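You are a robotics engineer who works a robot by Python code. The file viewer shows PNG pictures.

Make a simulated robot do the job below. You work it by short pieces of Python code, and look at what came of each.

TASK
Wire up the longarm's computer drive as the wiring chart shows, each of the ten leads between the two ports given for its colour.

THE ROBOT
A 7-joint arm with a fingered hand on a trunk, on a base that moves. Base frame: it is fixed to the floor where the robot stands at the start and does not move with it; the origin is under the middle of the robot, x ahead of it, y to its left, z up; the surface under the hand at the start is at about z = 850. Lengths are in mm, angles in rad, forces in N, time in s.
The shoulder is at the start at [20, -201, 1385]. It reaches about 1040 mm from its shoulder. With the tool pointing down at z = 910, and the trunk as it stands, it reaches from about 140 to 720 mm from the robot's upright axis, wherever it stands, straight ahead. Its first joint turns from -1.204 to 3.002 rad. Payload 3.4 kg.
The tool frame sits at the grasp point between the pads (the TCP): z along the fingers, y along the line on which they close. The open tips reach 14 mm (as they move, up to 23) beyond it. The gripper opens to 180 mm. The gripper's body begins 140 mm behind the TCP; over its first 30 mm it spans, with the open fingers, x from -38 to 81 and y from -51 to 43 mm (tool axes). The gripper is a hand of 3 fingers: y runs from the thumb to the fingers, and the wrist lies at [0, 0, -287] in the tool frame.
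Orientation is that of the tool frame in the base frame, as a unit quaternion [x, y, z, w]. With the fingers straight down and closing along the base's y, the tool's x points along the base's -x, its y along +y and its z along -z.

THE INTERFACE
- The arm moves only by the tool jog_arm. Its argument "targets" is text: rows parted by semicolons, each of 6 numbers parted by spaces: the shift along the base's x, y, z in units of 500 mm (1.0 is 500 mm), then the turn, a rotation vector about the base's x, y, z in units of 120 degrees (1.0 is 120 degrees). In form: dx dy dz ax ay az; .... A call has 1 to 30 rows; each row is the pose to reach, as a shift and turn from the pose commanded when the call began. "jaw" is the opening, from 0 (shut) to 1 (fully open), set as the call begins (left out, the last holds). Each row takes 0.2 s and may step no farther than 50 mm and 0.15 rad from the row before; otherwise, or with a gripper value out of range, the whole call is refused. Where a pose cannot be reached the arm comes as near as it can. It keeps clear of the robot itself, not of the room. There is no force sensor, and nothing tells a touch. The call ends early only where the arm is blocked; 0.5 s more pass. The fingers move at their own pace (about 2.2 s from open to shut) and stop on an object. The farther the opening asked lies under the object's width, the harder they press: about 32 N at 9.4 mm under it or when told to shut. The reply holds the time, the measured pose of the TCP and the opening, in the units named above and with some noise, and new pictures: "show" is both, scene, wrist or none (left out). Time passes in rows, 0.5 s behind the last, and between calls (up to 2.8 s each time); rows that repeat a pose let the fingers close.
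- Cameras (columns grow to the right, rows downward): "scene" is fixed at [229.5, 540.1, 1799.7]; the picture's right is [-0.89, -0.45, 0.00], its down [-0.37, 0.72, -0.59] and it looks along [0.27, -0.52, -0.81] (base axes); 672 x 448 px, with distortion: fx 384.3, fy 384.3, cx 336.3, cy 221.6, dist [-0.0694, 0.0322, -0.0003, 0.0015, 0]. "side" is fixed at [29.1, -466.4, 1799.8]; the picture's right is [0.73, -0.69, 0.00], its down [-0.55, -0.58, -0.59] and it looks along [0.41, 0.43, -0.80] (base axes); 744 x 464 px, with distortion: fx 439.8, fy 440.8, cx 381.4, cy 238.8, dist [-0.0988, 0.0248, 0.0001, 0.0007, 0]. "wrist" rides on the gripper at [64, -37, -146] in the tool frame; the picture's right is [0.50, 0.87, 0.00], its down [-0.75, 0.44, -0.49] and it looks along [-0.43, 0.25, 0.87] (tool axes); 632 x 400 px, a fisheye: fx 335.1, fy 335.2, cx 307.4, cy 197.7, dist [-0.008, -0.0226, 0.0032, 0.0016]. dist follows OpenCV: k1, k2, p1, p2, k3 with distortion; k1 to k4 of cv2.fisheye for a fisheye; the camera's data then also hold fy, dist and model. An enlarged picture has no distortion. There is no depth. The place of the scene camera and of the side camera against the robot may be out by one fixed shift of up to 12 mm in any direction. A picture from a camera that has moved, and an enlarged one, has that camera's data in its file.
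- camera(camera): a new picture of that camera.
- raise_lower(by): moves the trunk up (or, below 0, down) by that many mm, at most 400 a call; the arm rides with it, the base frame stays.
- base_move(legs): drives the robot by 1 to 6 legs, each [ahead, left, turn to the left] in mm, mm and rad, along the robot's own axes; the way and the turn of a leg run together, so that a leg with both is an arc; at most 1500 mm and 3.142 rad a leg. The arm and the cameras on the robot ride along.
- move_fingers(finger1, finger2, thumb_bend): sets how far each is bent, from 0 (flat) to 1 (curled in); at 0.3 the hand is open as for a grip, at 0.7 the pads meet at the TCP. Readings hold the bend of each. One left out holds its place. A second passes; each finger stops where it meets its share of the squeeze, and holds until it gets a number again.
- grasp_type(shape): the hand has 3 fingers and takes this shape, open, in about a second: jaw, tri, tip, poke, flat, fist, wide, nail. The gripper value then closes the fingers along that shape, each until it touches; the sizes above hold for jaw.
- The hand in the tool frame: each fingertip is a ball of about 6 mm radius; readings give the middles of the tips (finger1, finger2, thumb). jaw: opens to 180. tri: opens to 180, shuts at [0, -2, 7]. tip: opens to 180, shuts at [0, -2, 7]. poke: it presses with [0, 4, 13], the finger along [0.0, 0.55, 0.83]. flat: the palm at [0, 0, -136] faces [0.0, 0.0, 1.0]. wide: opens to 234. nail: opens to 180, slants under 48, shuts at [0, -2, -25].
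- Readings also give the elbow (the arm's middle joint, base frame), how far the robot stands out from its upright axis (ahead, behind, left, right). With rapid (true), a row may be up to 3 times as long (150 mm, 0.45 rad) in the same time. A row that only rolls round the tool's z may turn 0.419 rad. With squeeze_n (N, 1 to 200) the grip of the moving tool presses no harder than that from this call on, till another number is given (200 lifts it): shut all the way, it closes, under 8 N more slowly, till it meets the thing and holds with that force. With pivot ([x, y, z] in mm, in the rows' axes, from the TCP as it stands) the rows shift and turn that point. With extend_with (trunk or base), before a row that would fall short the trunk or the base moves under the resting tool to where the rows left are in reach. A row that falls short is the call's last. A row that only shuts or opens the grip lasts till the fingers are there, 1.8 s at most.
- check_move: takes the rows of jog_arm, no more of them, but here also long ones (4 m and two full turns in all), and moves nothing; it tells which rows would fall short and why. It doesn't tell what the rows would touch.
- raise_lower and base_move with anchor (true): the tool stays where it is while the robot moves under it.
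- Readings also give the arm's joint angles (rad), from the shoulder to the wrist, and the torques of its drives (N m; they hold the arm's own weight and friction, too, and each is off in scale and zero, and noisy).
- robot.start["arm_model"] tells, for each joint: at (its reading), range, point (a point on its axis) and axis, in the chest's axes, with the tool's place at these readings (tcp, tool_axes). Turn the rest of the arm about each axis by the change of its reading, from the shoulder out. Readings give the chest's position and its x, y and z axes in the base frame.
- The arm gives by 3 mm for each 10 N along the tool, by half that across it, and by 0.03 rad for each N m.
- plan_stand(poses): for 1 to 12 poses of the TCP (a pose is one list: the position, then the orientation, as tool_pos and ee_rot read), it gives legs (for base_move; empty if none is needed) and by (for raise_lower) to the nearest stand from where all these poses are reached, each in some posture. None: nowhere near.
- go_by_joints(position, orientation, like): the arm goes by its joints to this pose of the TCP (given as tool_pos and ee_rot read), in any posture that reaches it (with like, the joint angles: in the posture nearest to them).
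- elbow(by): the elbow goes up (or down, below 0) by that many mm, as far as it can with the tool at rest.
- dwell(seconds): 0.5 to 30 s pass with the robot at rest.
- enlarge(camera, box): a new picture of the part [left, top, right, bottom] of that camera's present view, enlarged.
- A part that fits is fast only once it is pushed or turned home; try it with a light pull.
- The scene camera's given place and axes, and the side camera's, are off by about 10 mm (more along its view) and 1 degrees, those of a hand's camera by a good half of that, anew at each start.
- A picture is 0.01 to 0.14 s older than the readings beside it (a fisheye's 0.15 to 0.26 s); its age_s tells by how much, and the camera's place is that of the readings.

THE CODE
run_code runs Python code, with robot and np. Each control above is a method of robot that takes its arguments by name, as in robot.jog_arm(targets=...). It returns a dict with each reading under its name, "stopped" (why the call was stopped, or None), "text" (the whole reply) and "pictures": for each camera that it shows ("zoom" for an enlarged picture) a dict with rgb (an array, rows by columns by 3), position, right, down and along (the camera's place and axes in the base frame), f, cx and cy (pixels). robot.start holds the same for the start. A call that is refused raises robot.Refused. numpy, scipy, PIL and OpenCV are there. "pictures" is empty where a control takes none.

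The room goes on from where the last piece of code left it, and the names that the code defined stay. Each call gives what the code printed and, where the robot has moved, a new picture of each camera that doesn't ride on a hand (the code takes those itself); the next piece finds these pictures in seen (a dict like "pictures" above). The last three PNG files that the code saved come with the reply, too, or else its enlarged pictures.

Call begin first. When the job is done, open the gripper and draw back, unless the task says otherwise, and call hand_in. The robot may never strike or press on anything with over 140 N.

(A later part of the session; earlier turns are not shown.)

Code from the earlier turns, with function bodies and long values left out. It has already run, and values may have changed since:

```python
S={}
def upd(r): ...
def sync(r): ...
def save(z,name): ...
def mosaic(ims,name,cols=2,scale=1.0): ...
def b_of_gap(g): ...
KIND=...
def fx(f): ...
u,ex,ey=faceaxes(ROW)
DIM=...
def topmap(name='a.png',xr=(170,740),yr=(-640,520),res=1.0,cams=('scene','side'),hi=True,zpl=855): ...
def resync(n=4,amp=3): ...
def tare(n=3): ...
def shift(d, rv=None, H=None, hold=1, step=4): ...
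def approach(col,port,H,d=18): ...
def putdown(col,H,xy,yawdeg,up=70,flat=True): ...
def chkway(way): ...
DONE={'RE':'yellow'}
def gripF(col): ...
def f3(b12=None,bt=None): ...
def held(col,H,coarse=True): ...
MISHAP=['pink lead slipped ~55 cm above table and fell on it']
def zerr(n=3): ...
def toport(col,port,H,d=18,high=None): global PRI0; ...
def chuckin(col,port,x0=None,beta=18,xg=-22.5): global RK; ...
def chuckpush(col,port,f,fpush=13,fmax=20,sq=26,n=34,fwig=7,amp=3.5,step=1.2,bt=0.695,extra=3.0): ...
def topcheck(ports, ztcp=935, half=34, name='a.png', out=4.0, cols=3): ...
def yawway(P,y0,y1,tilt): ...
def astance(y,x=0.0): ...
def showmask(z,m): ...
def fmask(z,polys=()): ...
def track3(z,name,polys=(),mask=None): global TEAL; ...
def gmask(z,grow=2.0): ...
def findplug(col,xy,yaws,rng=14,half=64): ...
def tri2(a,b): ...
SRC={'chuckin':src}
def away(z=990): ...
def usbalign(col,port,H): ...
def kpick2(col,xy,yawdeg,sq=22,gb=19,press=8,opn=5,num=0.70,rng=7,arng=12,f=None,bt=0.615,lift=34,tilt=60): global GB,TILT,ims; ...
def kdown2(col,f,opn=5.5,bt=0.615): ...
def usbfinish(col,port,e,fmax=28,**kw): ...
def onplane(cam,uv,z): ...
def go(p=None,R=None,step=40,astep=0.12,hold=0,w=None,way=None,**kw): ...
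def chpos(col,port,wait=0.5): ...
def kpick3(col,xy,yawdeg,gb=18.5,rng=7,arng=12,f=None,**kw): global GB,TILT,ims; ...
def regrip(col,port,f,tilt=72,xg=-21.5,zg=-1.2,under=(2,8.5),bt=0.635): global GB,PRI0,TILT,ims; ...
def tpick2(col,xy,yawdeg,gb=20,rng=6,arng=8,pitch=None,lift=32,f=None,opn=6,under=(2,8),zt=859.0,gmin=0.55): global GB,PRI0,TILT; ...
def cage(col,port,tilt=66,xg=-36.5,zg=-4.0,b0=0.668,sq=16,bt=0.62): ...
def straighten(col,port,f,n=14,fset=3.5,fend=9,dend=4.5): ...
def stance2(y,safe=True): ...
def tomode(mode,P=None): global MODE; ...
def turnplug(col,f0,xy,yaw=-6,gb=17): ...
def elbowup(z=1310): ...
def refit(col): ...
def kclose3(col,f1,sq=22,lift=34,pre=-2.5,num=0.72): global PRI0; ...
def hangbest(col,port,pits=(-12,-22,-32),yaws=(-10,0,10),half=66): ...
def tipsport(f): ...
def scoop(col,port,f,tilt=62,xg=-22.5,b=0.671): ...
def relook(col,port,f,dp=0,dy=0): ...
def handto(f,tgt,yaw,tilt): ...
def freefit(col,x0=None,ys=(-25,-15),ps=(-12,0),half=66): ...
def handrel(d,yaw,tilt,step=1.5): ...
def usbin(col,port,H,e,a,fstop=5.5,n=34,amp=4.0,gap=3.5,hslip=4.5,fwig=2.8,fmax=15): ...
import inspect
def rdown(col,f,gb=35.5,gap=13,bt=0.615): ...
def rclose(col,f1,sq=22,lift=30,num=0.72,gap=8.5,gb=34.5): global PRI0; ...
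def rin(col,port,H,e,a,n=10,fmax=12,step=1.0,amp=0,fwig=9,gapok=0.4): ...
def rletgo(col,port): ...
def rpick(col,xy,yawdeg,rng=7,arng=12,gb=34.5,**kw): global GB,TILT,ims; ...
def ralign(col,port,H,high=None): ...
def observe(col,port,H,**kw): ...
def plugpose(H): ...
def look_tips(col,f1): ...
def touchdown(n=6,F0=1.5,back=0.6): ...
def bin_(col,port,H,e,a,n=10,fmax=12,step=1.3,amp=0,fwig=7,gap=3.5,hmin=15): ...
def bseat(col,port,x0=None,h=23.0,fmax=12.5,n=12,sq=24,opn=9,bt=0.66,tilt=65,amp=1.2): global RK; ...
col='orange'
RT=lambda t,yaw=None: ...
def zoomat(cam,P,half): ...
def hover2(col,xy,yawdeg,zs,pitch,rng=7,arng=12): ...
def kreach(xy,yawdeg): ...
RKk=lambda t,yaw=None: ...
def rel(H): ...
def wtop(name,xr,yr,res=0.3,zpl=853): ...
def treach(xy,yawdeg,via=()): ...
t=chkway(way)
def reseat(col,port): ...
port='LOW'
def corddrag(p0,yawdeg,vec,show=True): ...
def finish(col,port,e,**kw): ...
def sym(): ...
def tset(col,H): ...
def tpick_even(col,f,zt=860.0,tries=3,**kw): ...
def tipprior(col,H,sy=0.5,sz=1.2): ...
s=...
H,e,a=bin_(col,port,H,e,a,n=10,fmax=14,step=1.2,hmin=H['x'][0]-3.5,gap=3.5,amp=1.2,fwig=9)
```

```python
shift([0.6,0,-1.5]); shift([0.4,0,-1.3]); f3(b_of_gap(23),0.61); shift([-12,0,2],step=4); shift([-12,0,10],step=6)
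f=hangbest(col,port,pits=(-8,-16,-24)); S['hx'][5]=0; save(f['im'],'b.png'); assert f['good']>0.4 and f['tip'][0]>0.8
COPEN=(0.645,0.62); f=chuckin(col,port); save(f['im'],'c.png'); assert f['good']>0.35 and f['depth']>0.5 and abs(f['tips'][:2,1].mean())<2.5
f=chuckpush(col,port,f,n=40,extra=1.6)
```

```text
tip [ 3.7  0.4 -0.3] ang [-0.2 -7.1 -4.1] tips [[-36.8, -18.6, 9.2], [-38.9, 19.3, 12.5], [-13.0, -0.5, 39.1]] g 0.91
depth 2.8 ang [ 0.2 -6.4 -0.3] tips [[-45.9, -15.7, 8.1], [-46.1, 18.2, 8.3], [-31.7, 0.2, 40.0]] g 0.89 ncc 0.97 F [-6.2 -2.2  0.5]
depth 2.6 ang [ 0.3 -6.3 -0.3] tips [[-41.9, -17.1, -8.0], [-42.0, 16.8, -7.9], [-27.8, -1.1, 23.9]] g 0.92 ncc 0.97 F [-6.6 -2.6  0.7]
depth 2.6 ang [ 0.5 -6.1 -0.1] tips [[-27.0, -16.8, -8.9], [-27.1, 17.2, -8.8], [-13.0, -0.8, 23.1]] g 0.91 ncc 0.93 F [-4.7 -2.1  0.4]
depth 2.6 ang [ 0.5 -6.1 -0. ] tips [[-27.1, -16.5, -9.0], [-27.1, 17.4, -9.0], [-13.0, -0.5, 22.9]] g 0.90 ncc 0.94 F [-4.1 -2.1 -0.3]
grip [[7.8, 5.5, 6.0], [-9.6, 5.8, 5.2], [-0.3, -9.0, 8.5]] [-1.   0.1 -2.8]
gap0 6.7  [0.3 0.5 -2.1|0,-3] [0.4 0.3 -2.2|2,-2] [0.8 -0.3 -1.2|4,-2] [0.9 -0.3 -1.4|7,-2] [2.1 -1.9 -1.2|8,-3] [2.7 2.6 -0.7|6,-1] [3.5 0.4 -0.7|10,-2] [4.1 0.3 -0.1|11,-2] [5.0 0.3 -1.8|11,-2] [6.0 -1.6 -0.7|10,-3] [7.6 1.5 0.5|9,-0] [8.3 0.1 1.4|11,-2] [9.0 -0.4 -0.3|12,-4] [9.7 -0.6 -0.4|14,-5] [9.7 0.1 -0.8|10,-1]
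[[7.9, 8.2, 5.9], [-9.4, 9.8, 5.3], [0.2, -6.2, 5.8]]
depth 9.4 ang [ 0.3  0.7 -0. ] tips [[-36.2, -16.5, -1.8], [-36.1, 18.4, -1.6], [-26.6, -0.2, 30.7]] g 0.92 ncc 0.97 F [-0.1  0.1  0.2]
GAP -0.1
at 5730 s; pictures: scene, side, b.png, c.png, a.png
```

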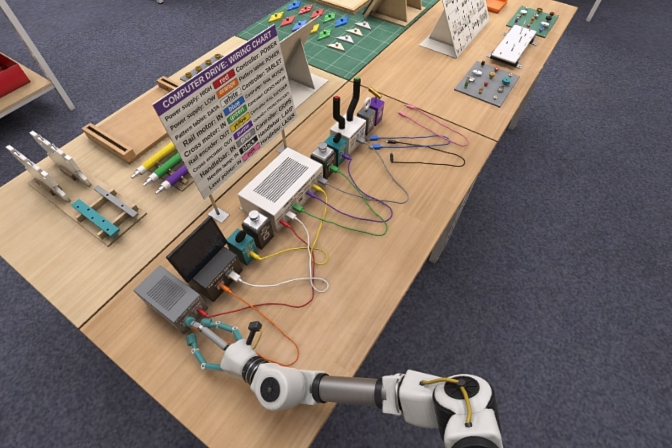

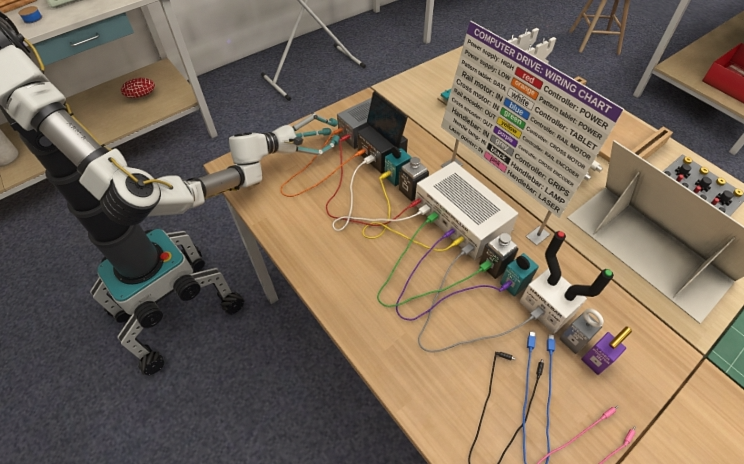

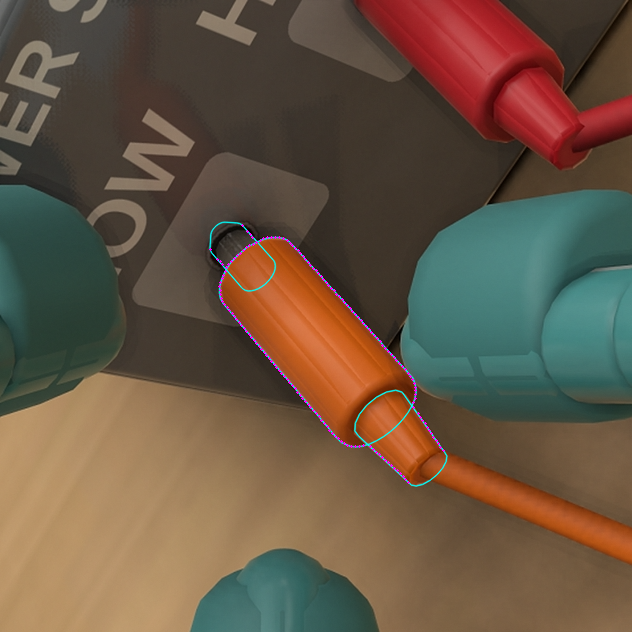

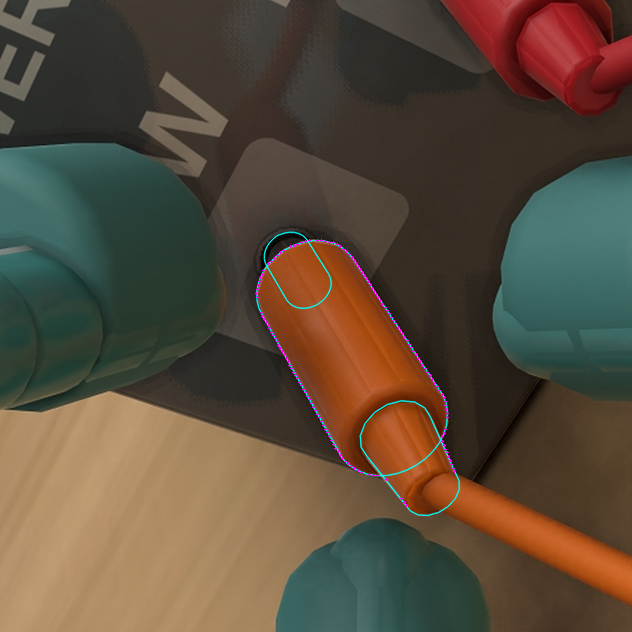

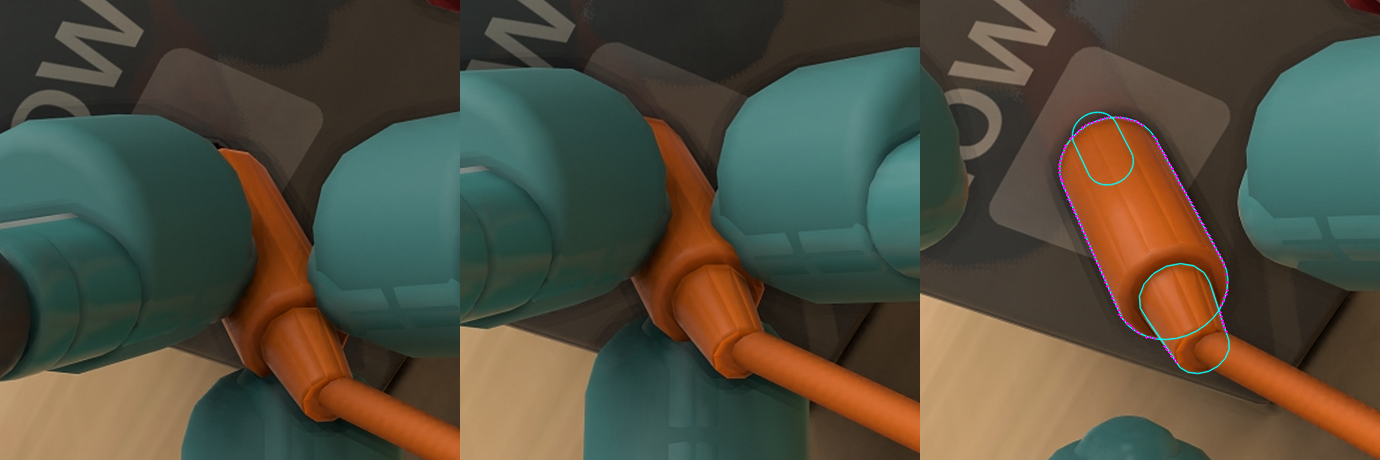

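```python
DONE['LOW']='orange'
def kletdown(col,port):
    shift([0.6,0,-1.5]); shift([0.4,0,-1.3]); f3(b_of_gap(DIM[KIND[col]]['w']+10),0.61); shift([-12,0,2],step=4); shift([-12,0,10],step=6)
    f=hangbest(col,port,pits=(-4,-12,-22)); S['hx'][5]=0; save(f['im'],'b.png'); return f
shift([-25,0,30],step=10); go(np.array([540,400,1010.]),RKk(50)); f3(0.56,0.56); elbowup()
topmap('b.png',(220,700),(-740,-250),0.5,cams=('scene',))
stance2(40)
```

```text
base [4.0, 39.8, 0.007] tool [543.1, -410.7, 1012.5] elbow [48.2, -549.6, 1364.9]
at 5746 s; pictures: scene, side, b.png
```

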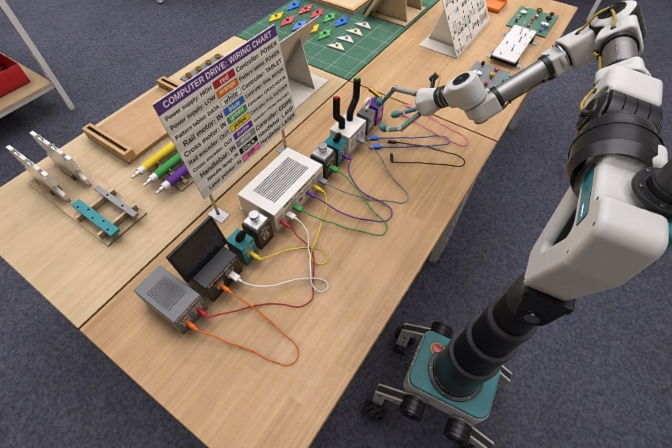

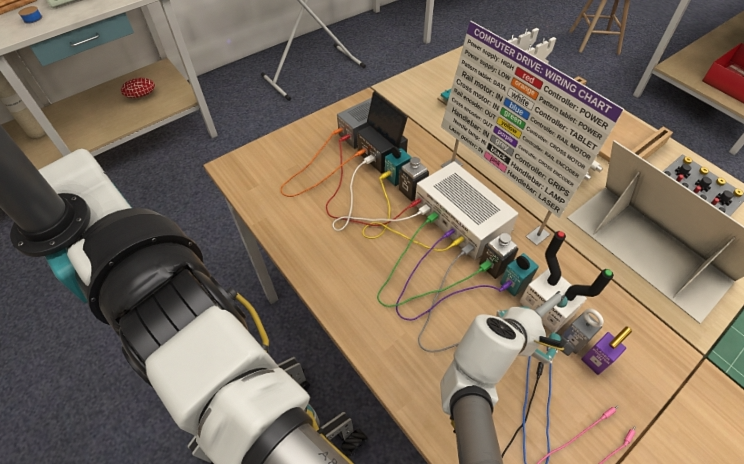

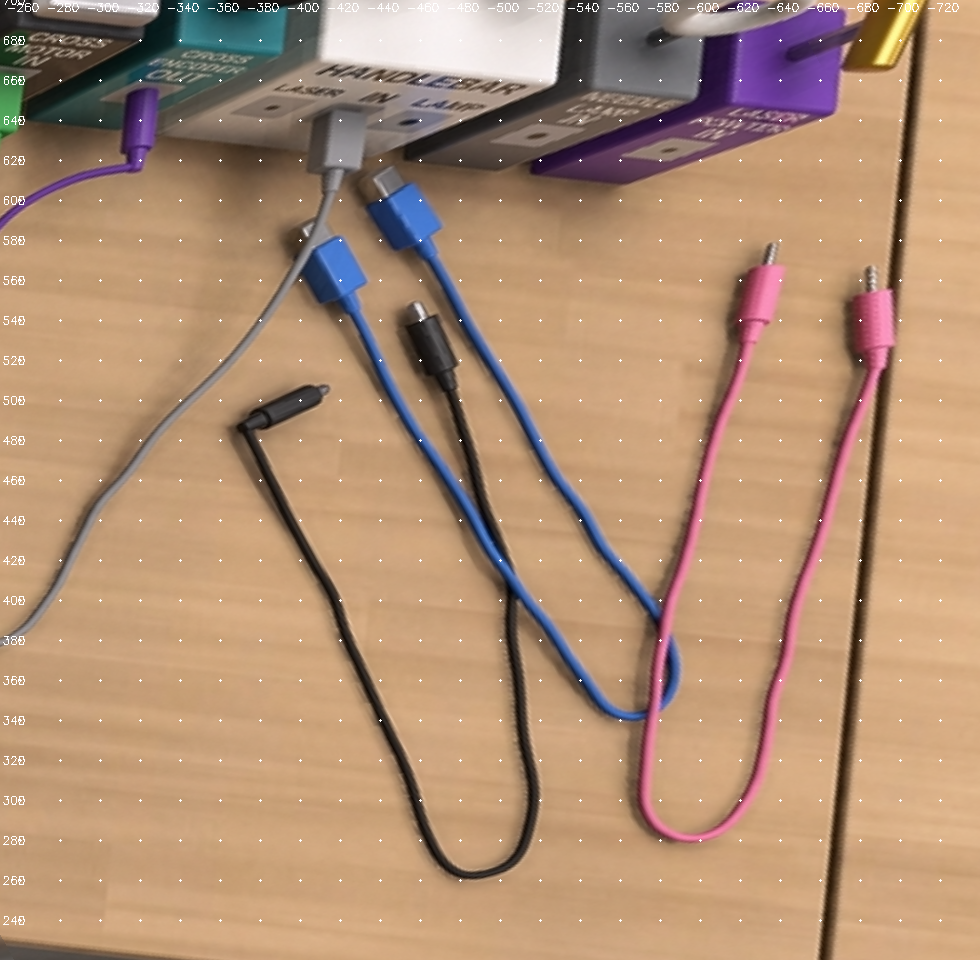

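```python
col,port='blue','RM'; TILT=np.radians(60); GB=20; S['gw']=None
t=kreach((580,-405),31); print(t); assert t.startswith('every')
H=kpick3(col,(580,-405),31,gb=20,rng=6,arng=8,sq=27,num=0.74); print(sym(),S['last']['joint angles'])
```

```text
would fall short: row 2, 3 (row 2: joint 1 at its end (1 is at the shoulder); short by 68.0 mm and 0.0 rad; another posture of the arm reaches the last pose; with extend_with the robot looks for a place from which the rows are in reach)
Traceback (most recent call last):
  File "code384", line 2, in <module>
    t=kreach((580,-405),31); print(t); assert t.startswith('every')
                                              ~~~~~~~~~~~~^^^^^^^^^
AssertionError
at 5746 s; pictures: scene, side
```

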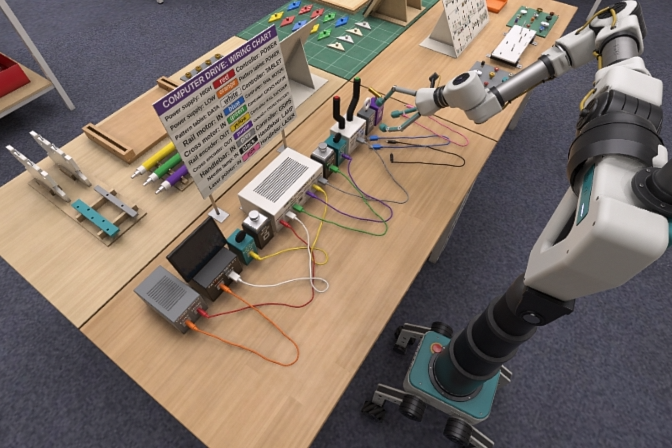

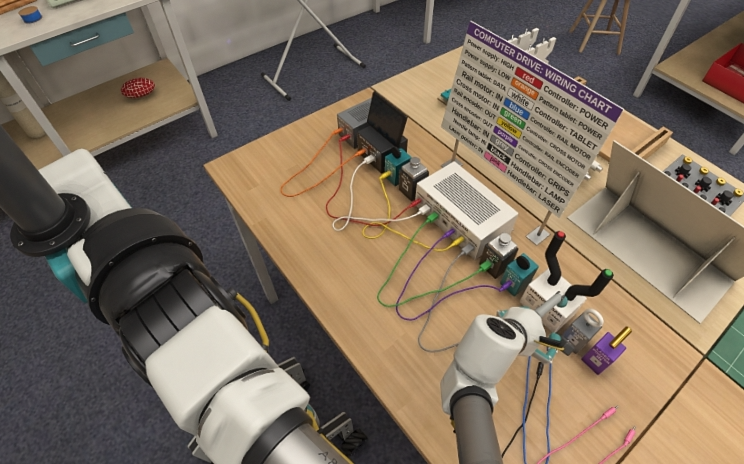

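```python
print(S['last']['joint angles'])
def elbowto(z):
    upd(robot.elbow(by=float(z-S['last']['elbow'][2]))); upd(robot.dwell(seconds=0.6)); sync(S['last']); resync(); print('elbow',S['last']['elbow'],S['last']['joint angles'])
elbowto(1270); t=kreach((580,-405),31); print(t)
if not t.startswith('every'): stance2(-20); t=kreach((580,-405),31); print(t)
assert t.startswith('every')
H=kpick3(col,(580,-405),31,gb=20,rng=6,arng=8,sq=27,num=0.74); print(sym(),S['last']['joint angles'])
```

```text
[0.093, 1.634, -0.813, 2.168, -0.033, -0.639, -1.435]
elbow [44.1, -548.8, 1363.2] [0.091, 1.634, -0.813, 2.168, -0.031, -0.639, -1.435]
would fall short: row 2, 3 (row 2: joint 1 at its end (1 is at the shoulder); short by 68.0 mm and 0.0 rad; another posture of the arm reaches the last pose; with extend_with the robot looks for a place from which the rows are in reach)
base [-3.7, -23.8, 0.001] tool [533.7, -480.0, 1010.8] elbow [41.0, -609.3, 1367.5]
every row is in reach
hover [ 576.2  -405.37  856.91] ypr [29.77  0.25 -0.03] good 0.89 rms 0.40 sync [ 0.41 -1.72 -0.75] elbow [-3.7, -534.4, 1124.6]
down [ 576.46 -406.27  856.91] ypr [30.    0.06 -0.03] good 0.72 rms 0.34 [[-22.4, -17.1, 4.5], [-19.8, 18.5, 3.0]]  -11.8
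[[15.0, 9.5, 7.7], [-15.5, 8.9, 8.1]] [ 1.2  1.1 -0.7] -0.9 -0.6 -2.2 tips [[-21.3, -13.3, 0.9], [-23.0, 15.1, 3.0]] g 0.50 [ 0.6  0.7 -0.4]
[[13.5, -0.9, 6.1], [-9.7, 1.5, 4.7]] [ 1.4  1.3 -0.9]
[[13.5, -0.9, 6.1], [-9.7, 1.5, 4.7]]
held [24.33  0.72  4.24] ypr [ 6.51 -1.91 -3.32] good 0.71 rms 0.37 tips in plug [[-22.0, -12.0, 4.0], [-21.8, 11.3, 4.0]] [[13.5, -0.9, 6.1], [-9.7, 1.5, 4.7]]
False [-0.248, 0.93, -0.059, 1.506, -1.108, 0.518, -1.337]
at 5792 s; pictures: scene, side, a.png
```

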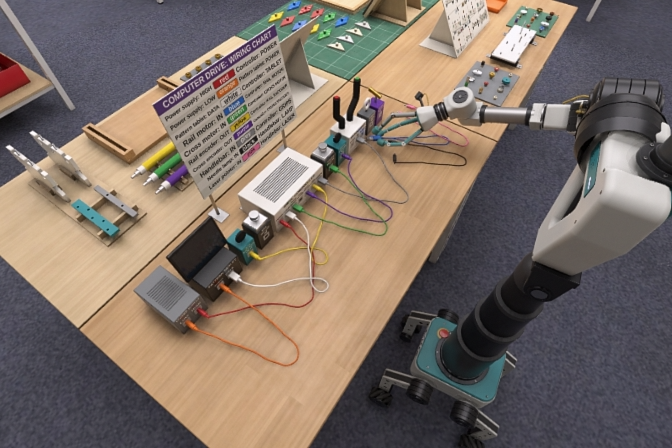

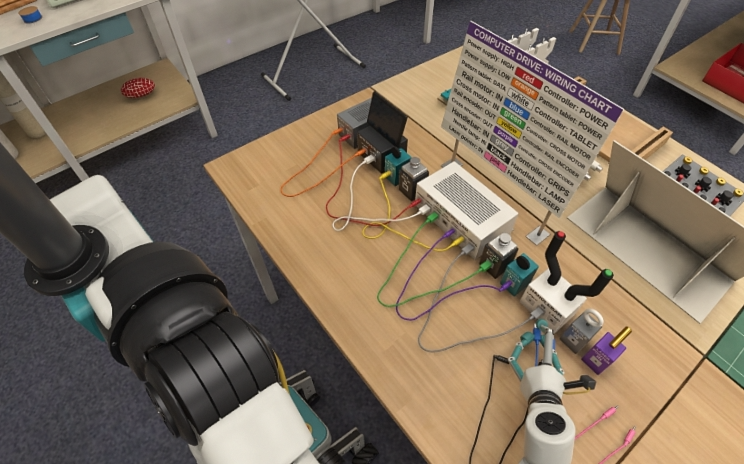

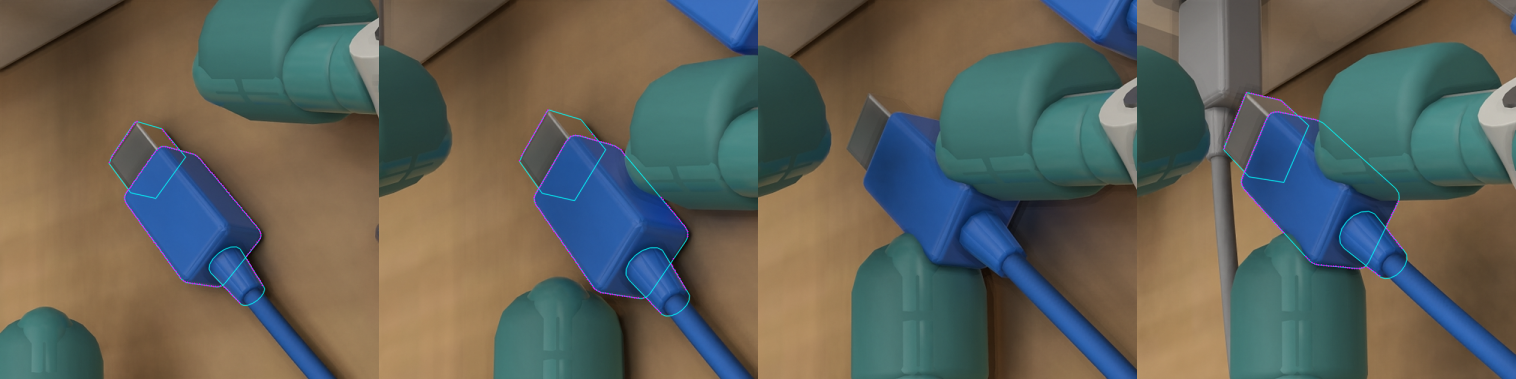

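```python
way=[(S['p']+[-25,-12,35],S['R']),(np.array([505,-440,990.]),RKk(58,20))]; t=chkway(way); print(t); assert t.startswith('every')
go(way=way,step=10,astep=0.05,hold=1); H=held(col,H); print(rel(H)); assert H['good']>0.4
stance2(200,safe=False); H=held(col,H); print(rel(H)); ims=[zoomat('scene',[480,-400,870],190)]; assert H['good']>0.4
stance2(400,safe=False); H=held(col,H); print(rel(H)); ims.append(zoomat('side',[480,-330,870],220)); mosaic(ims,'a.png',cols=2)
```

```text
every row is in reach
held [24.17  0.62  4.65] ypr [ 6.62 -2.67 -3.55] good 0.69 rms 0.40 [[13.5, -0.9, 6.1], [-9.7, 1.5, 4.7]]
[[-21.8, -11.9, 3.9], [-21.6, 11.4, 3.9]]
base [-3.2, 201.4, -0.001] tool [506.5, -214.8, 988.9] elbow [-51.0, -364.9, 1262.1]
held [24.27  0.69  4.68] ypr [ 6.84 -3.05 -3.97] good 0.71 rms 0.40 [[13.5, -0.9, 6.1], [-9.7, 1.5, 4.7]]
[[-21.9, -11.9, 3.9], [-21.6, 11.4, 4.1]]
base [-0.0, 398.9, 0.002] tool [511.8, -9.3, 990.3] elbow [-49.0, -165.2, 1261.1]
held [24.19  0.7   4.82] ypr [ 7.34 -3.43 -4.76] good 0.71 rms 0.42 [[13.5, -0.9, 6.1], [-9.7, 1.5, 4.7]]
[[-21.9, -11.8, 3.7], [-21.4, 11.5, 4.3]]
at 5814 s; pictures: scene, side, a.png
```

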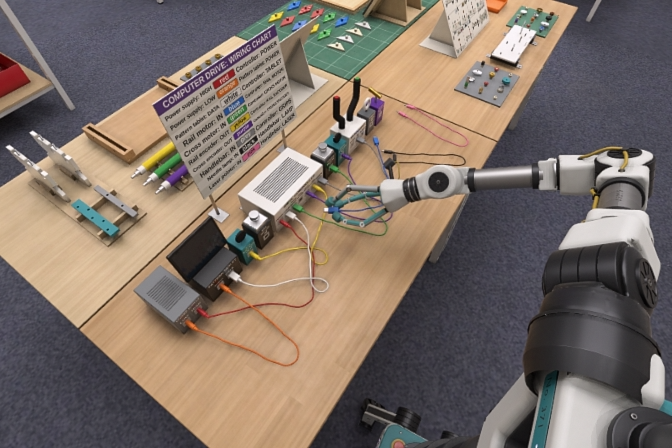

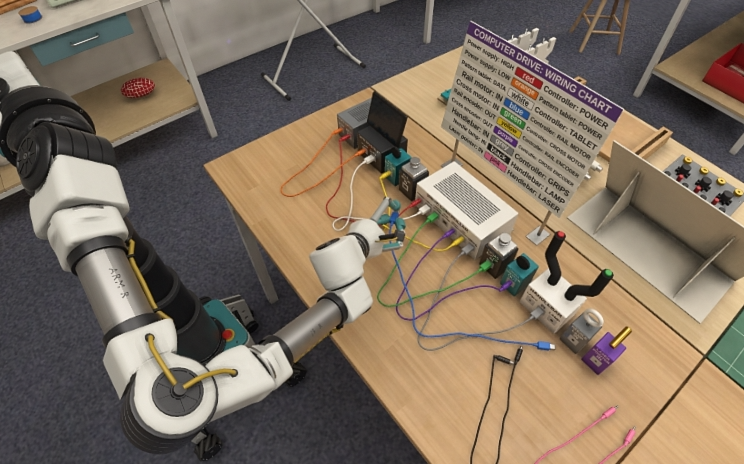

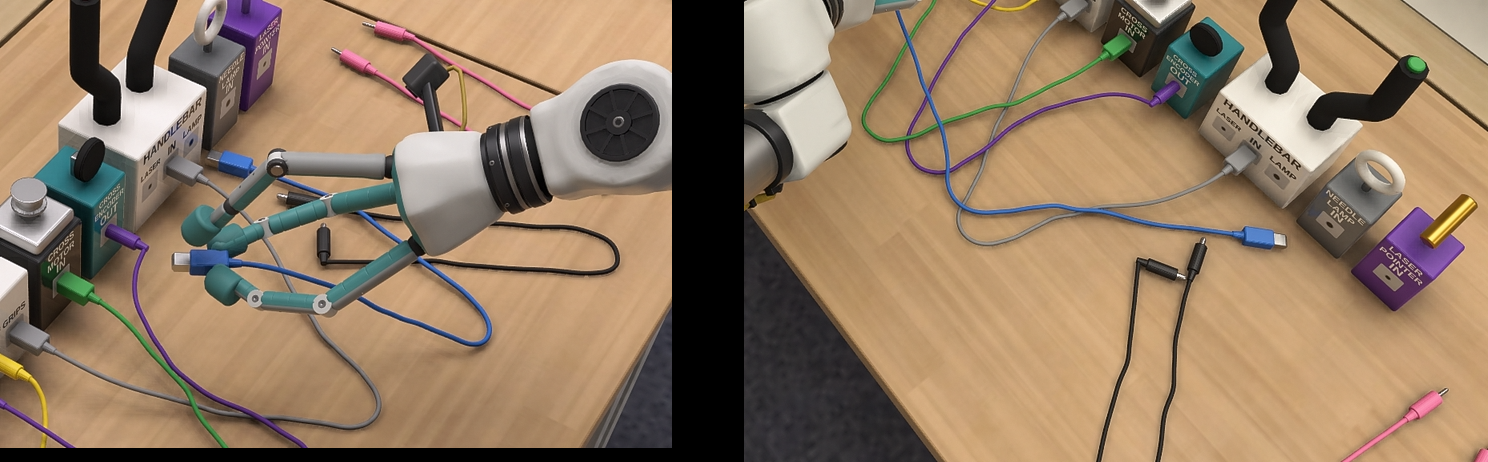

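```python
port='RMOT'
go(S['p']+[40,0,-20],step=10,hold=1); stance2(555,safe=False); H=held(col,H); print(rel(H),S['last']['elbow'],S['last']['joint angles']); assert H['good']>0.4
save(zoomat('side',[500,-250,870],260),'a.png')
P,R=approach(col,port,H,d=18); way=[(np.r_[P[:2]-45*u[:2],945.],R),(P-14*u+[0,0,4],R),(P+28*u,R)]; print(chkway(way))
```

```text
base [3.2, 551.3, 0.001] tool [549.8, 128.1, 963.7] elbow [-7.2, -15.4, 1244.1]
held [24.27  0.8   4.83] ypr [ 8.42 -3.99 -6.76] good 0.71 rms 0.45 [[13.5, -0.9, 6.1], [-9.0, 2.4, 4.6]]
[[-22.2, -11.6, 3.6], [-21.9, 11.1, 4.1]] [-6.9, -12.6, 1242.8] [-0.51, 1.26, 0.016, 1.749, -1.155, 0.19, -0.892]
every row is in reach
at 5826 s; pictures: scene, side, a.png
```

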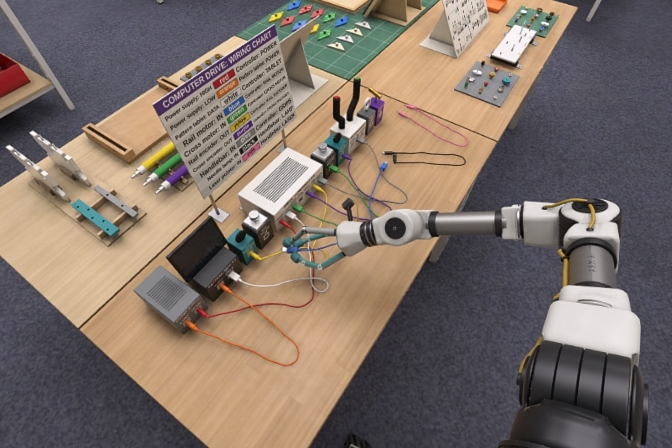

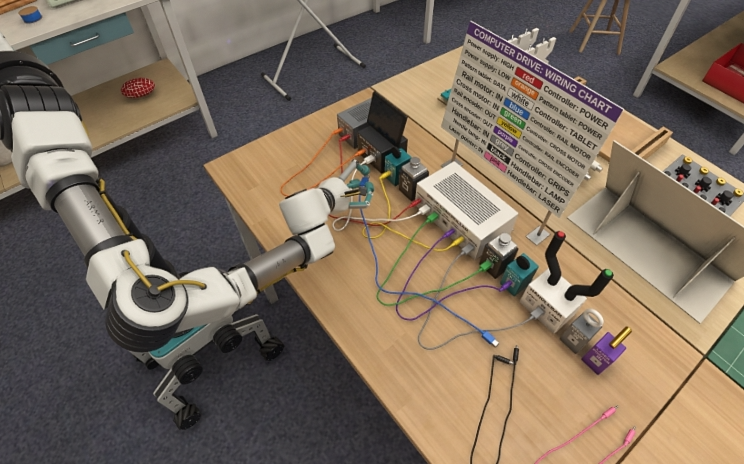

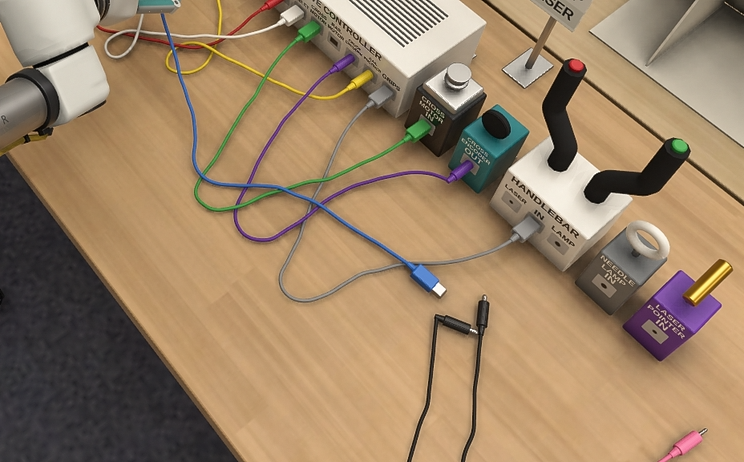

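```python
go(way=way[:1],step=10,astep=0.05,hold=1); H=held(col,H); print(rel(H))
H,e,a=toport(col,port,H); H=tipprior(col,H,0.5,2.0); H['pri']=(H['pri'][0],H['at'][1],0.5,1.5)
for k in range(3):
    if np.abs(a).max()<0.9 and np.hypot(e[1],e[2])<0.6 and k>0: break
    shift([-2.8-e[0],-e[1],-e[2]],np.radians([-a[2],-a[1],-a[0]]),H); H,e,a=observe(col,port,H)
save(H['im'],'c.png'); print(rel(H),S['last']['elbow'])
```

```text
held [24.4   1.08  5.22] ypr [ 9.33 -4.39 -8.34] good 0.70 rms 0.46 [[13.6, -1.4, 6.0], [-9.0, 2.4, 4.6]]
[[-22.3, -11.8, 3.5], [-21.9, 11.2, 4.2]]
Traceback (most recent call last):
  File "code388", line 2, in <module>
    H,e,a=toport(col,port,H); H=tipprior(col,H,0.5,2.0); H['pri']=(H['pri'][0],H['at'][1],0.5,1.5)
          ~~~~~~^^^^^^^^^^^^
  File "code141", line 9, in toport
    PRI0=(H['at'][0]*0.5,H['at'][1],0.5,1.5); return align(col,port,H)
                                                     ~~~~~^^^^^^^^^^^^
  File "code67", line 11, in align
    H['pri']=PRI0; H,e,a=observe(col,port,H,coarse=True); ats=[H['at']]
                         ~~~~~~~^^^^^^^^^^^^^^^^^^^^^^^^
  File "code300", line 7, in observe
    if T[0,0]-T[1,0]<8: raise Exception('fingers crossed/empty')
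                        ^^^^^^^^^^^^^^^^^^^^^^^^^^^^^^^^^^^^^^^^
Exception: fingers crossed/empty
at 5836 s; pictures: scene, side, 12467_zoom.png
```

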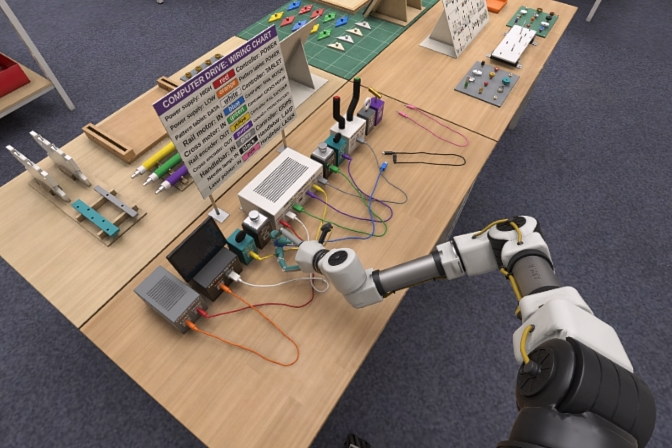

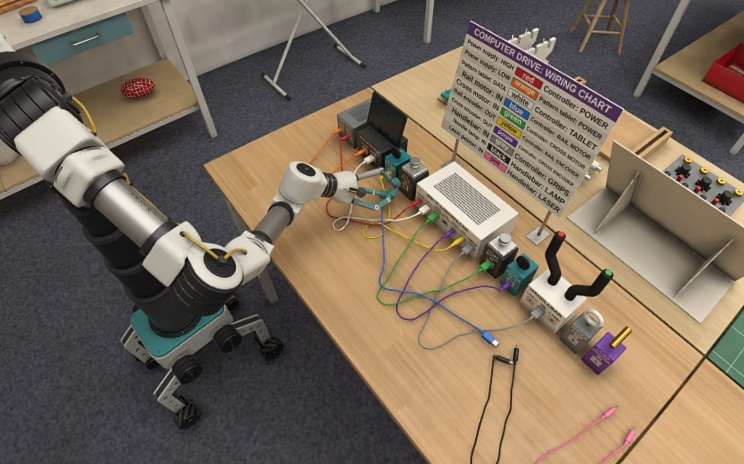

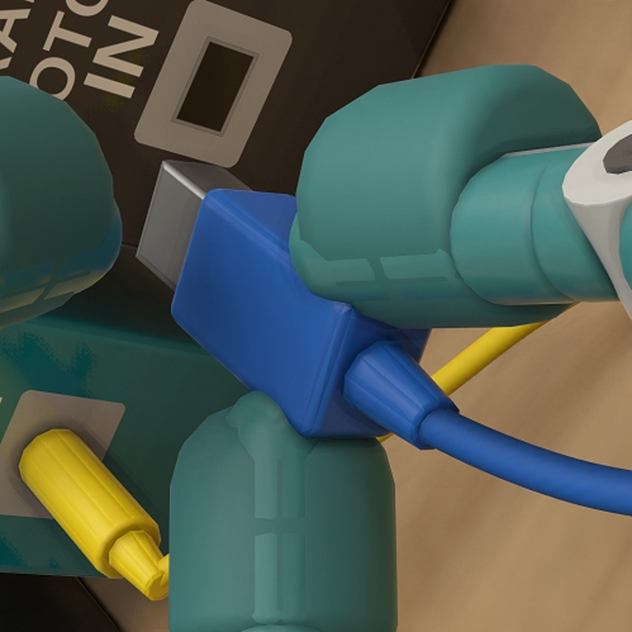

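```python
MISHAP.append('blue plug rolled out of the pinch in front of the rail motor, fell ~4-8 cm')
f3(0.6,0.58); go(S['p']+[-50,0,70],RKk(50),step=15,hold=1); f3(0.56,0.56)
topmap('a.png',(440,720),(-60,240),0.4,cams=('scene','side')); print(S['last']['elbow'])
```

```text
[60.1, -21.3, 1286.1]
at 5840 s; pictures: scene, side, a.png
```

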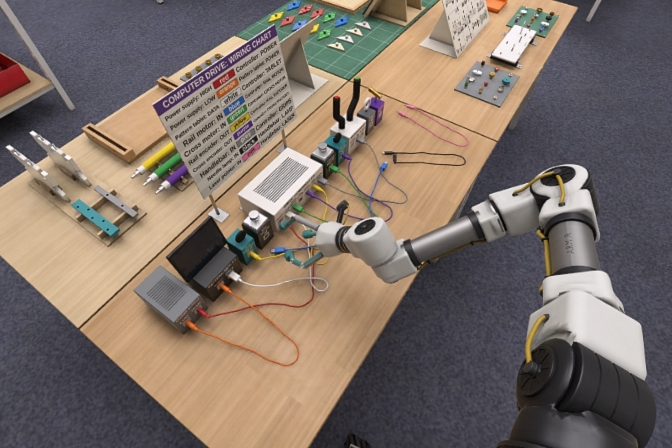

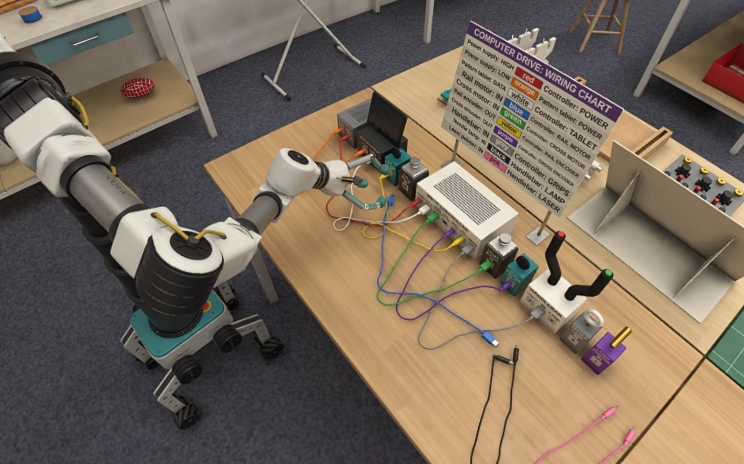

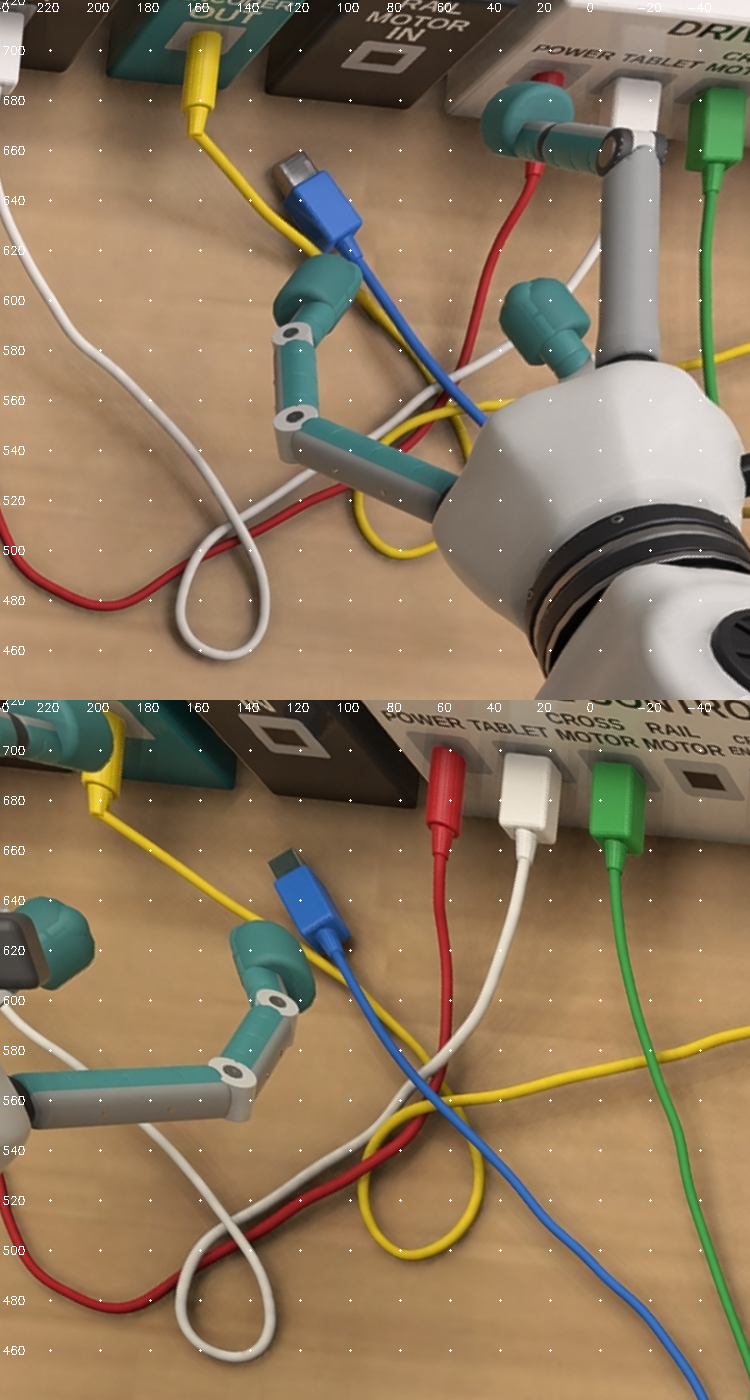

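```python
tomode('T'); elbowup(); GB=12; TILT=np.radians(30); S['gw']=None
f=hover2(col,(645,119),31,(856.9,858.5),[0,6]); save(f['im'],'b.png'); wtop('a.png',(580,690),(60,180),res=0.2,zpl=857)
```

```text
hover [647.2  120.19 856.91] ypr [32.73  0.05  0.04] good 0.31 rms 0.53 sync [ 0.2  -0.18  0.56] elbow [142.6, 13.0, 1226.2]
[645.06 119.63 858.5 ] ypr [29.93  9.01  0.01] good 0.79 rms 0.38
at 5857 s; pictures: scene, side, b.png, a.png
```

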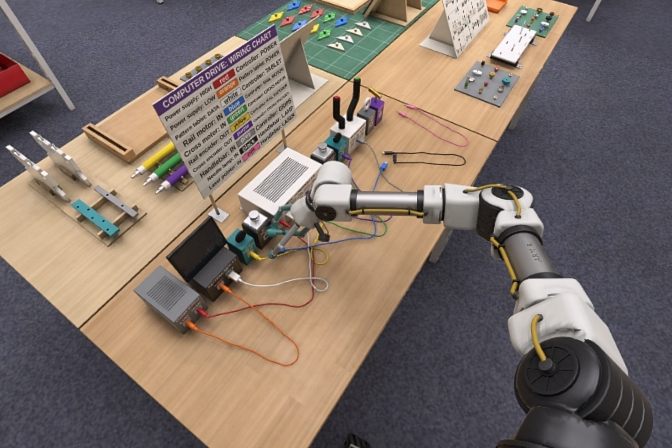

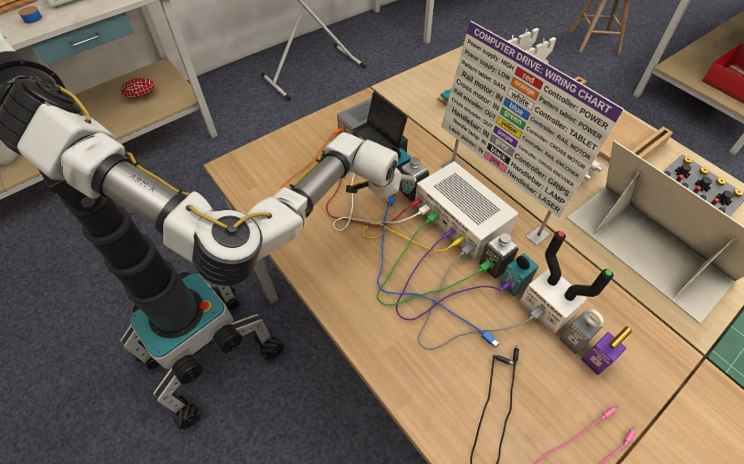

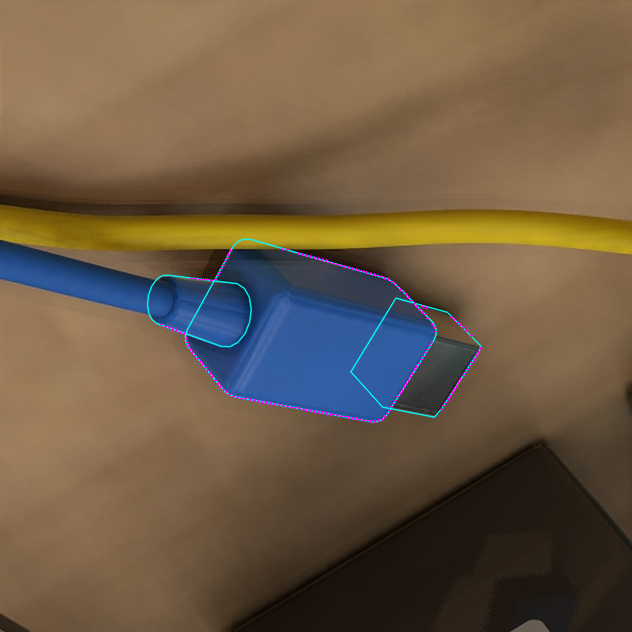

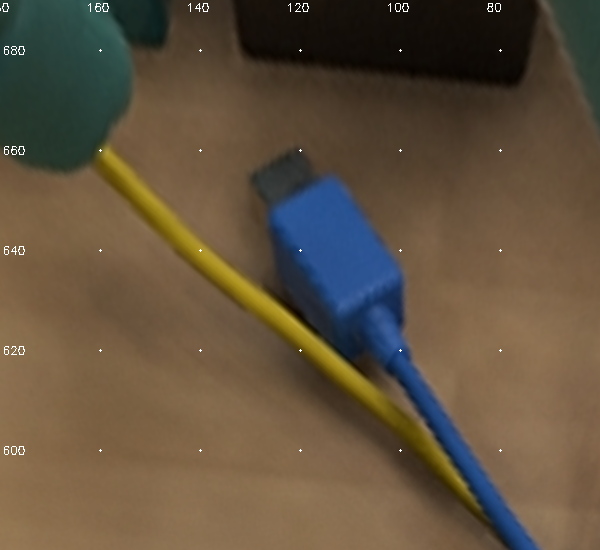

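```python
H=tpick2(col,f['o'][:2],np.degrees(f['x'][3]),gb=18,under=(5,),lift=45,f=f,pitch=[9],zt=865.0,opn=5)
save(zoomat('side',[620,110,880],90),'b.png')
```

```text
zerr [-0.3  0.1 -0.4]
down [642.58 119.33 858.49] ypr [30.56  8.96  0.02] good 0.72 rms 0.43 [[-17.4, 16.7, 5.1], [-16.6, -16.6, 4.3]] [ 0.4 -0.2 -0.5]
5 [[14.0, 8.0, 7.8], [-13.9, 8.1, 8.5]] [ 0.3 -0.3 -0.6]
held [20.    1.74 -2.86] ypr [ 4.76 -7.3  -3.26] good 0.67 rms 0.43 [ 0.1 -5.4] balls [ 0.6  0.  -1. ] [[14.0, 8.0, 7.8], [-13.9, 8.1, 8.5]] [0.66, 0.66]
at 5869 s; pictures: scene, side, a.png, b.png
```

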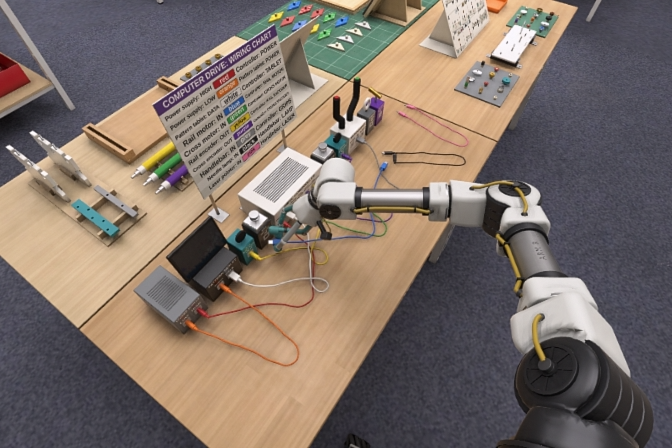

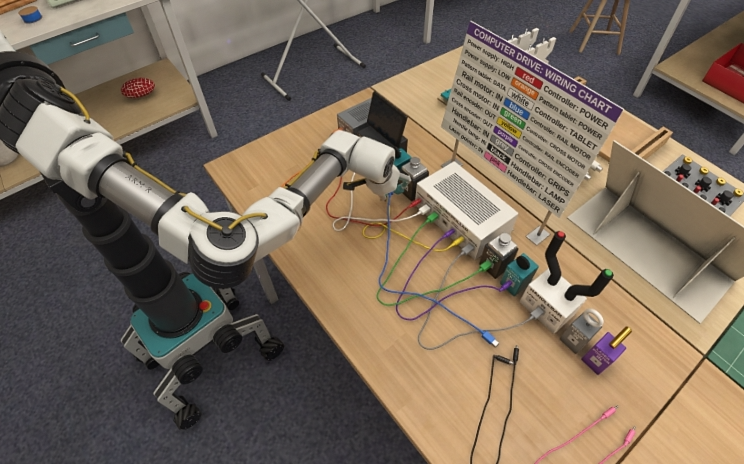

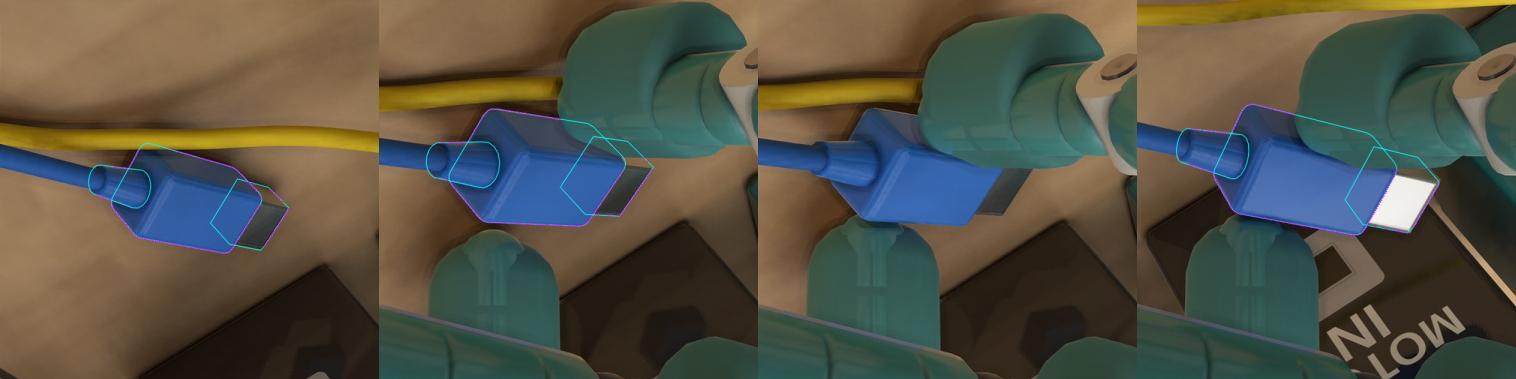

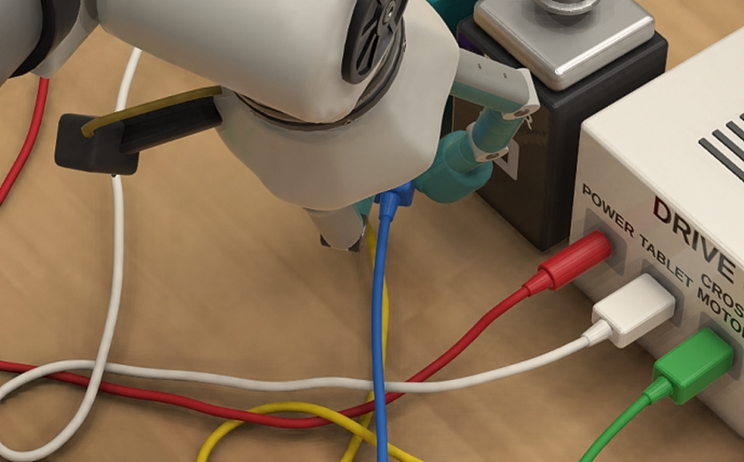

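```python
way=[(np.array([560,90,915.]),RT(30,25)),(np.array([440,40,895.]),RT(30,10)),(np.array([420,10,885.]),RT(30,0))]; t=chkway(way); print(t); assert t.startswith('every')
go(way=way,step=10,astep=0.05,hold=1); H=held(col,H); assert H['good']>0.35
putdown(col,H,(500,0),0,up=45); go(hold=1,squeeze_n=20); f=findplug(col,(500,0),(0,24,48),rng=14); print('laid',fx(f)); save(f['im'],'b.png')
```

```text
every row is in reach
held [20.08  3.24 -2.54] ypr [ 8.13 -9.37 -2.59] good 0.70 rms 0.43 [[14.0, 8.0, 7.8], [-13.9, 8.1, 8.5]]
laid [500.77   4.26 856.93] ypr [20.57  0.07  0.02] good 0.74 rms 0.66
at 5882 s; pictures: scene, side, b.png
```

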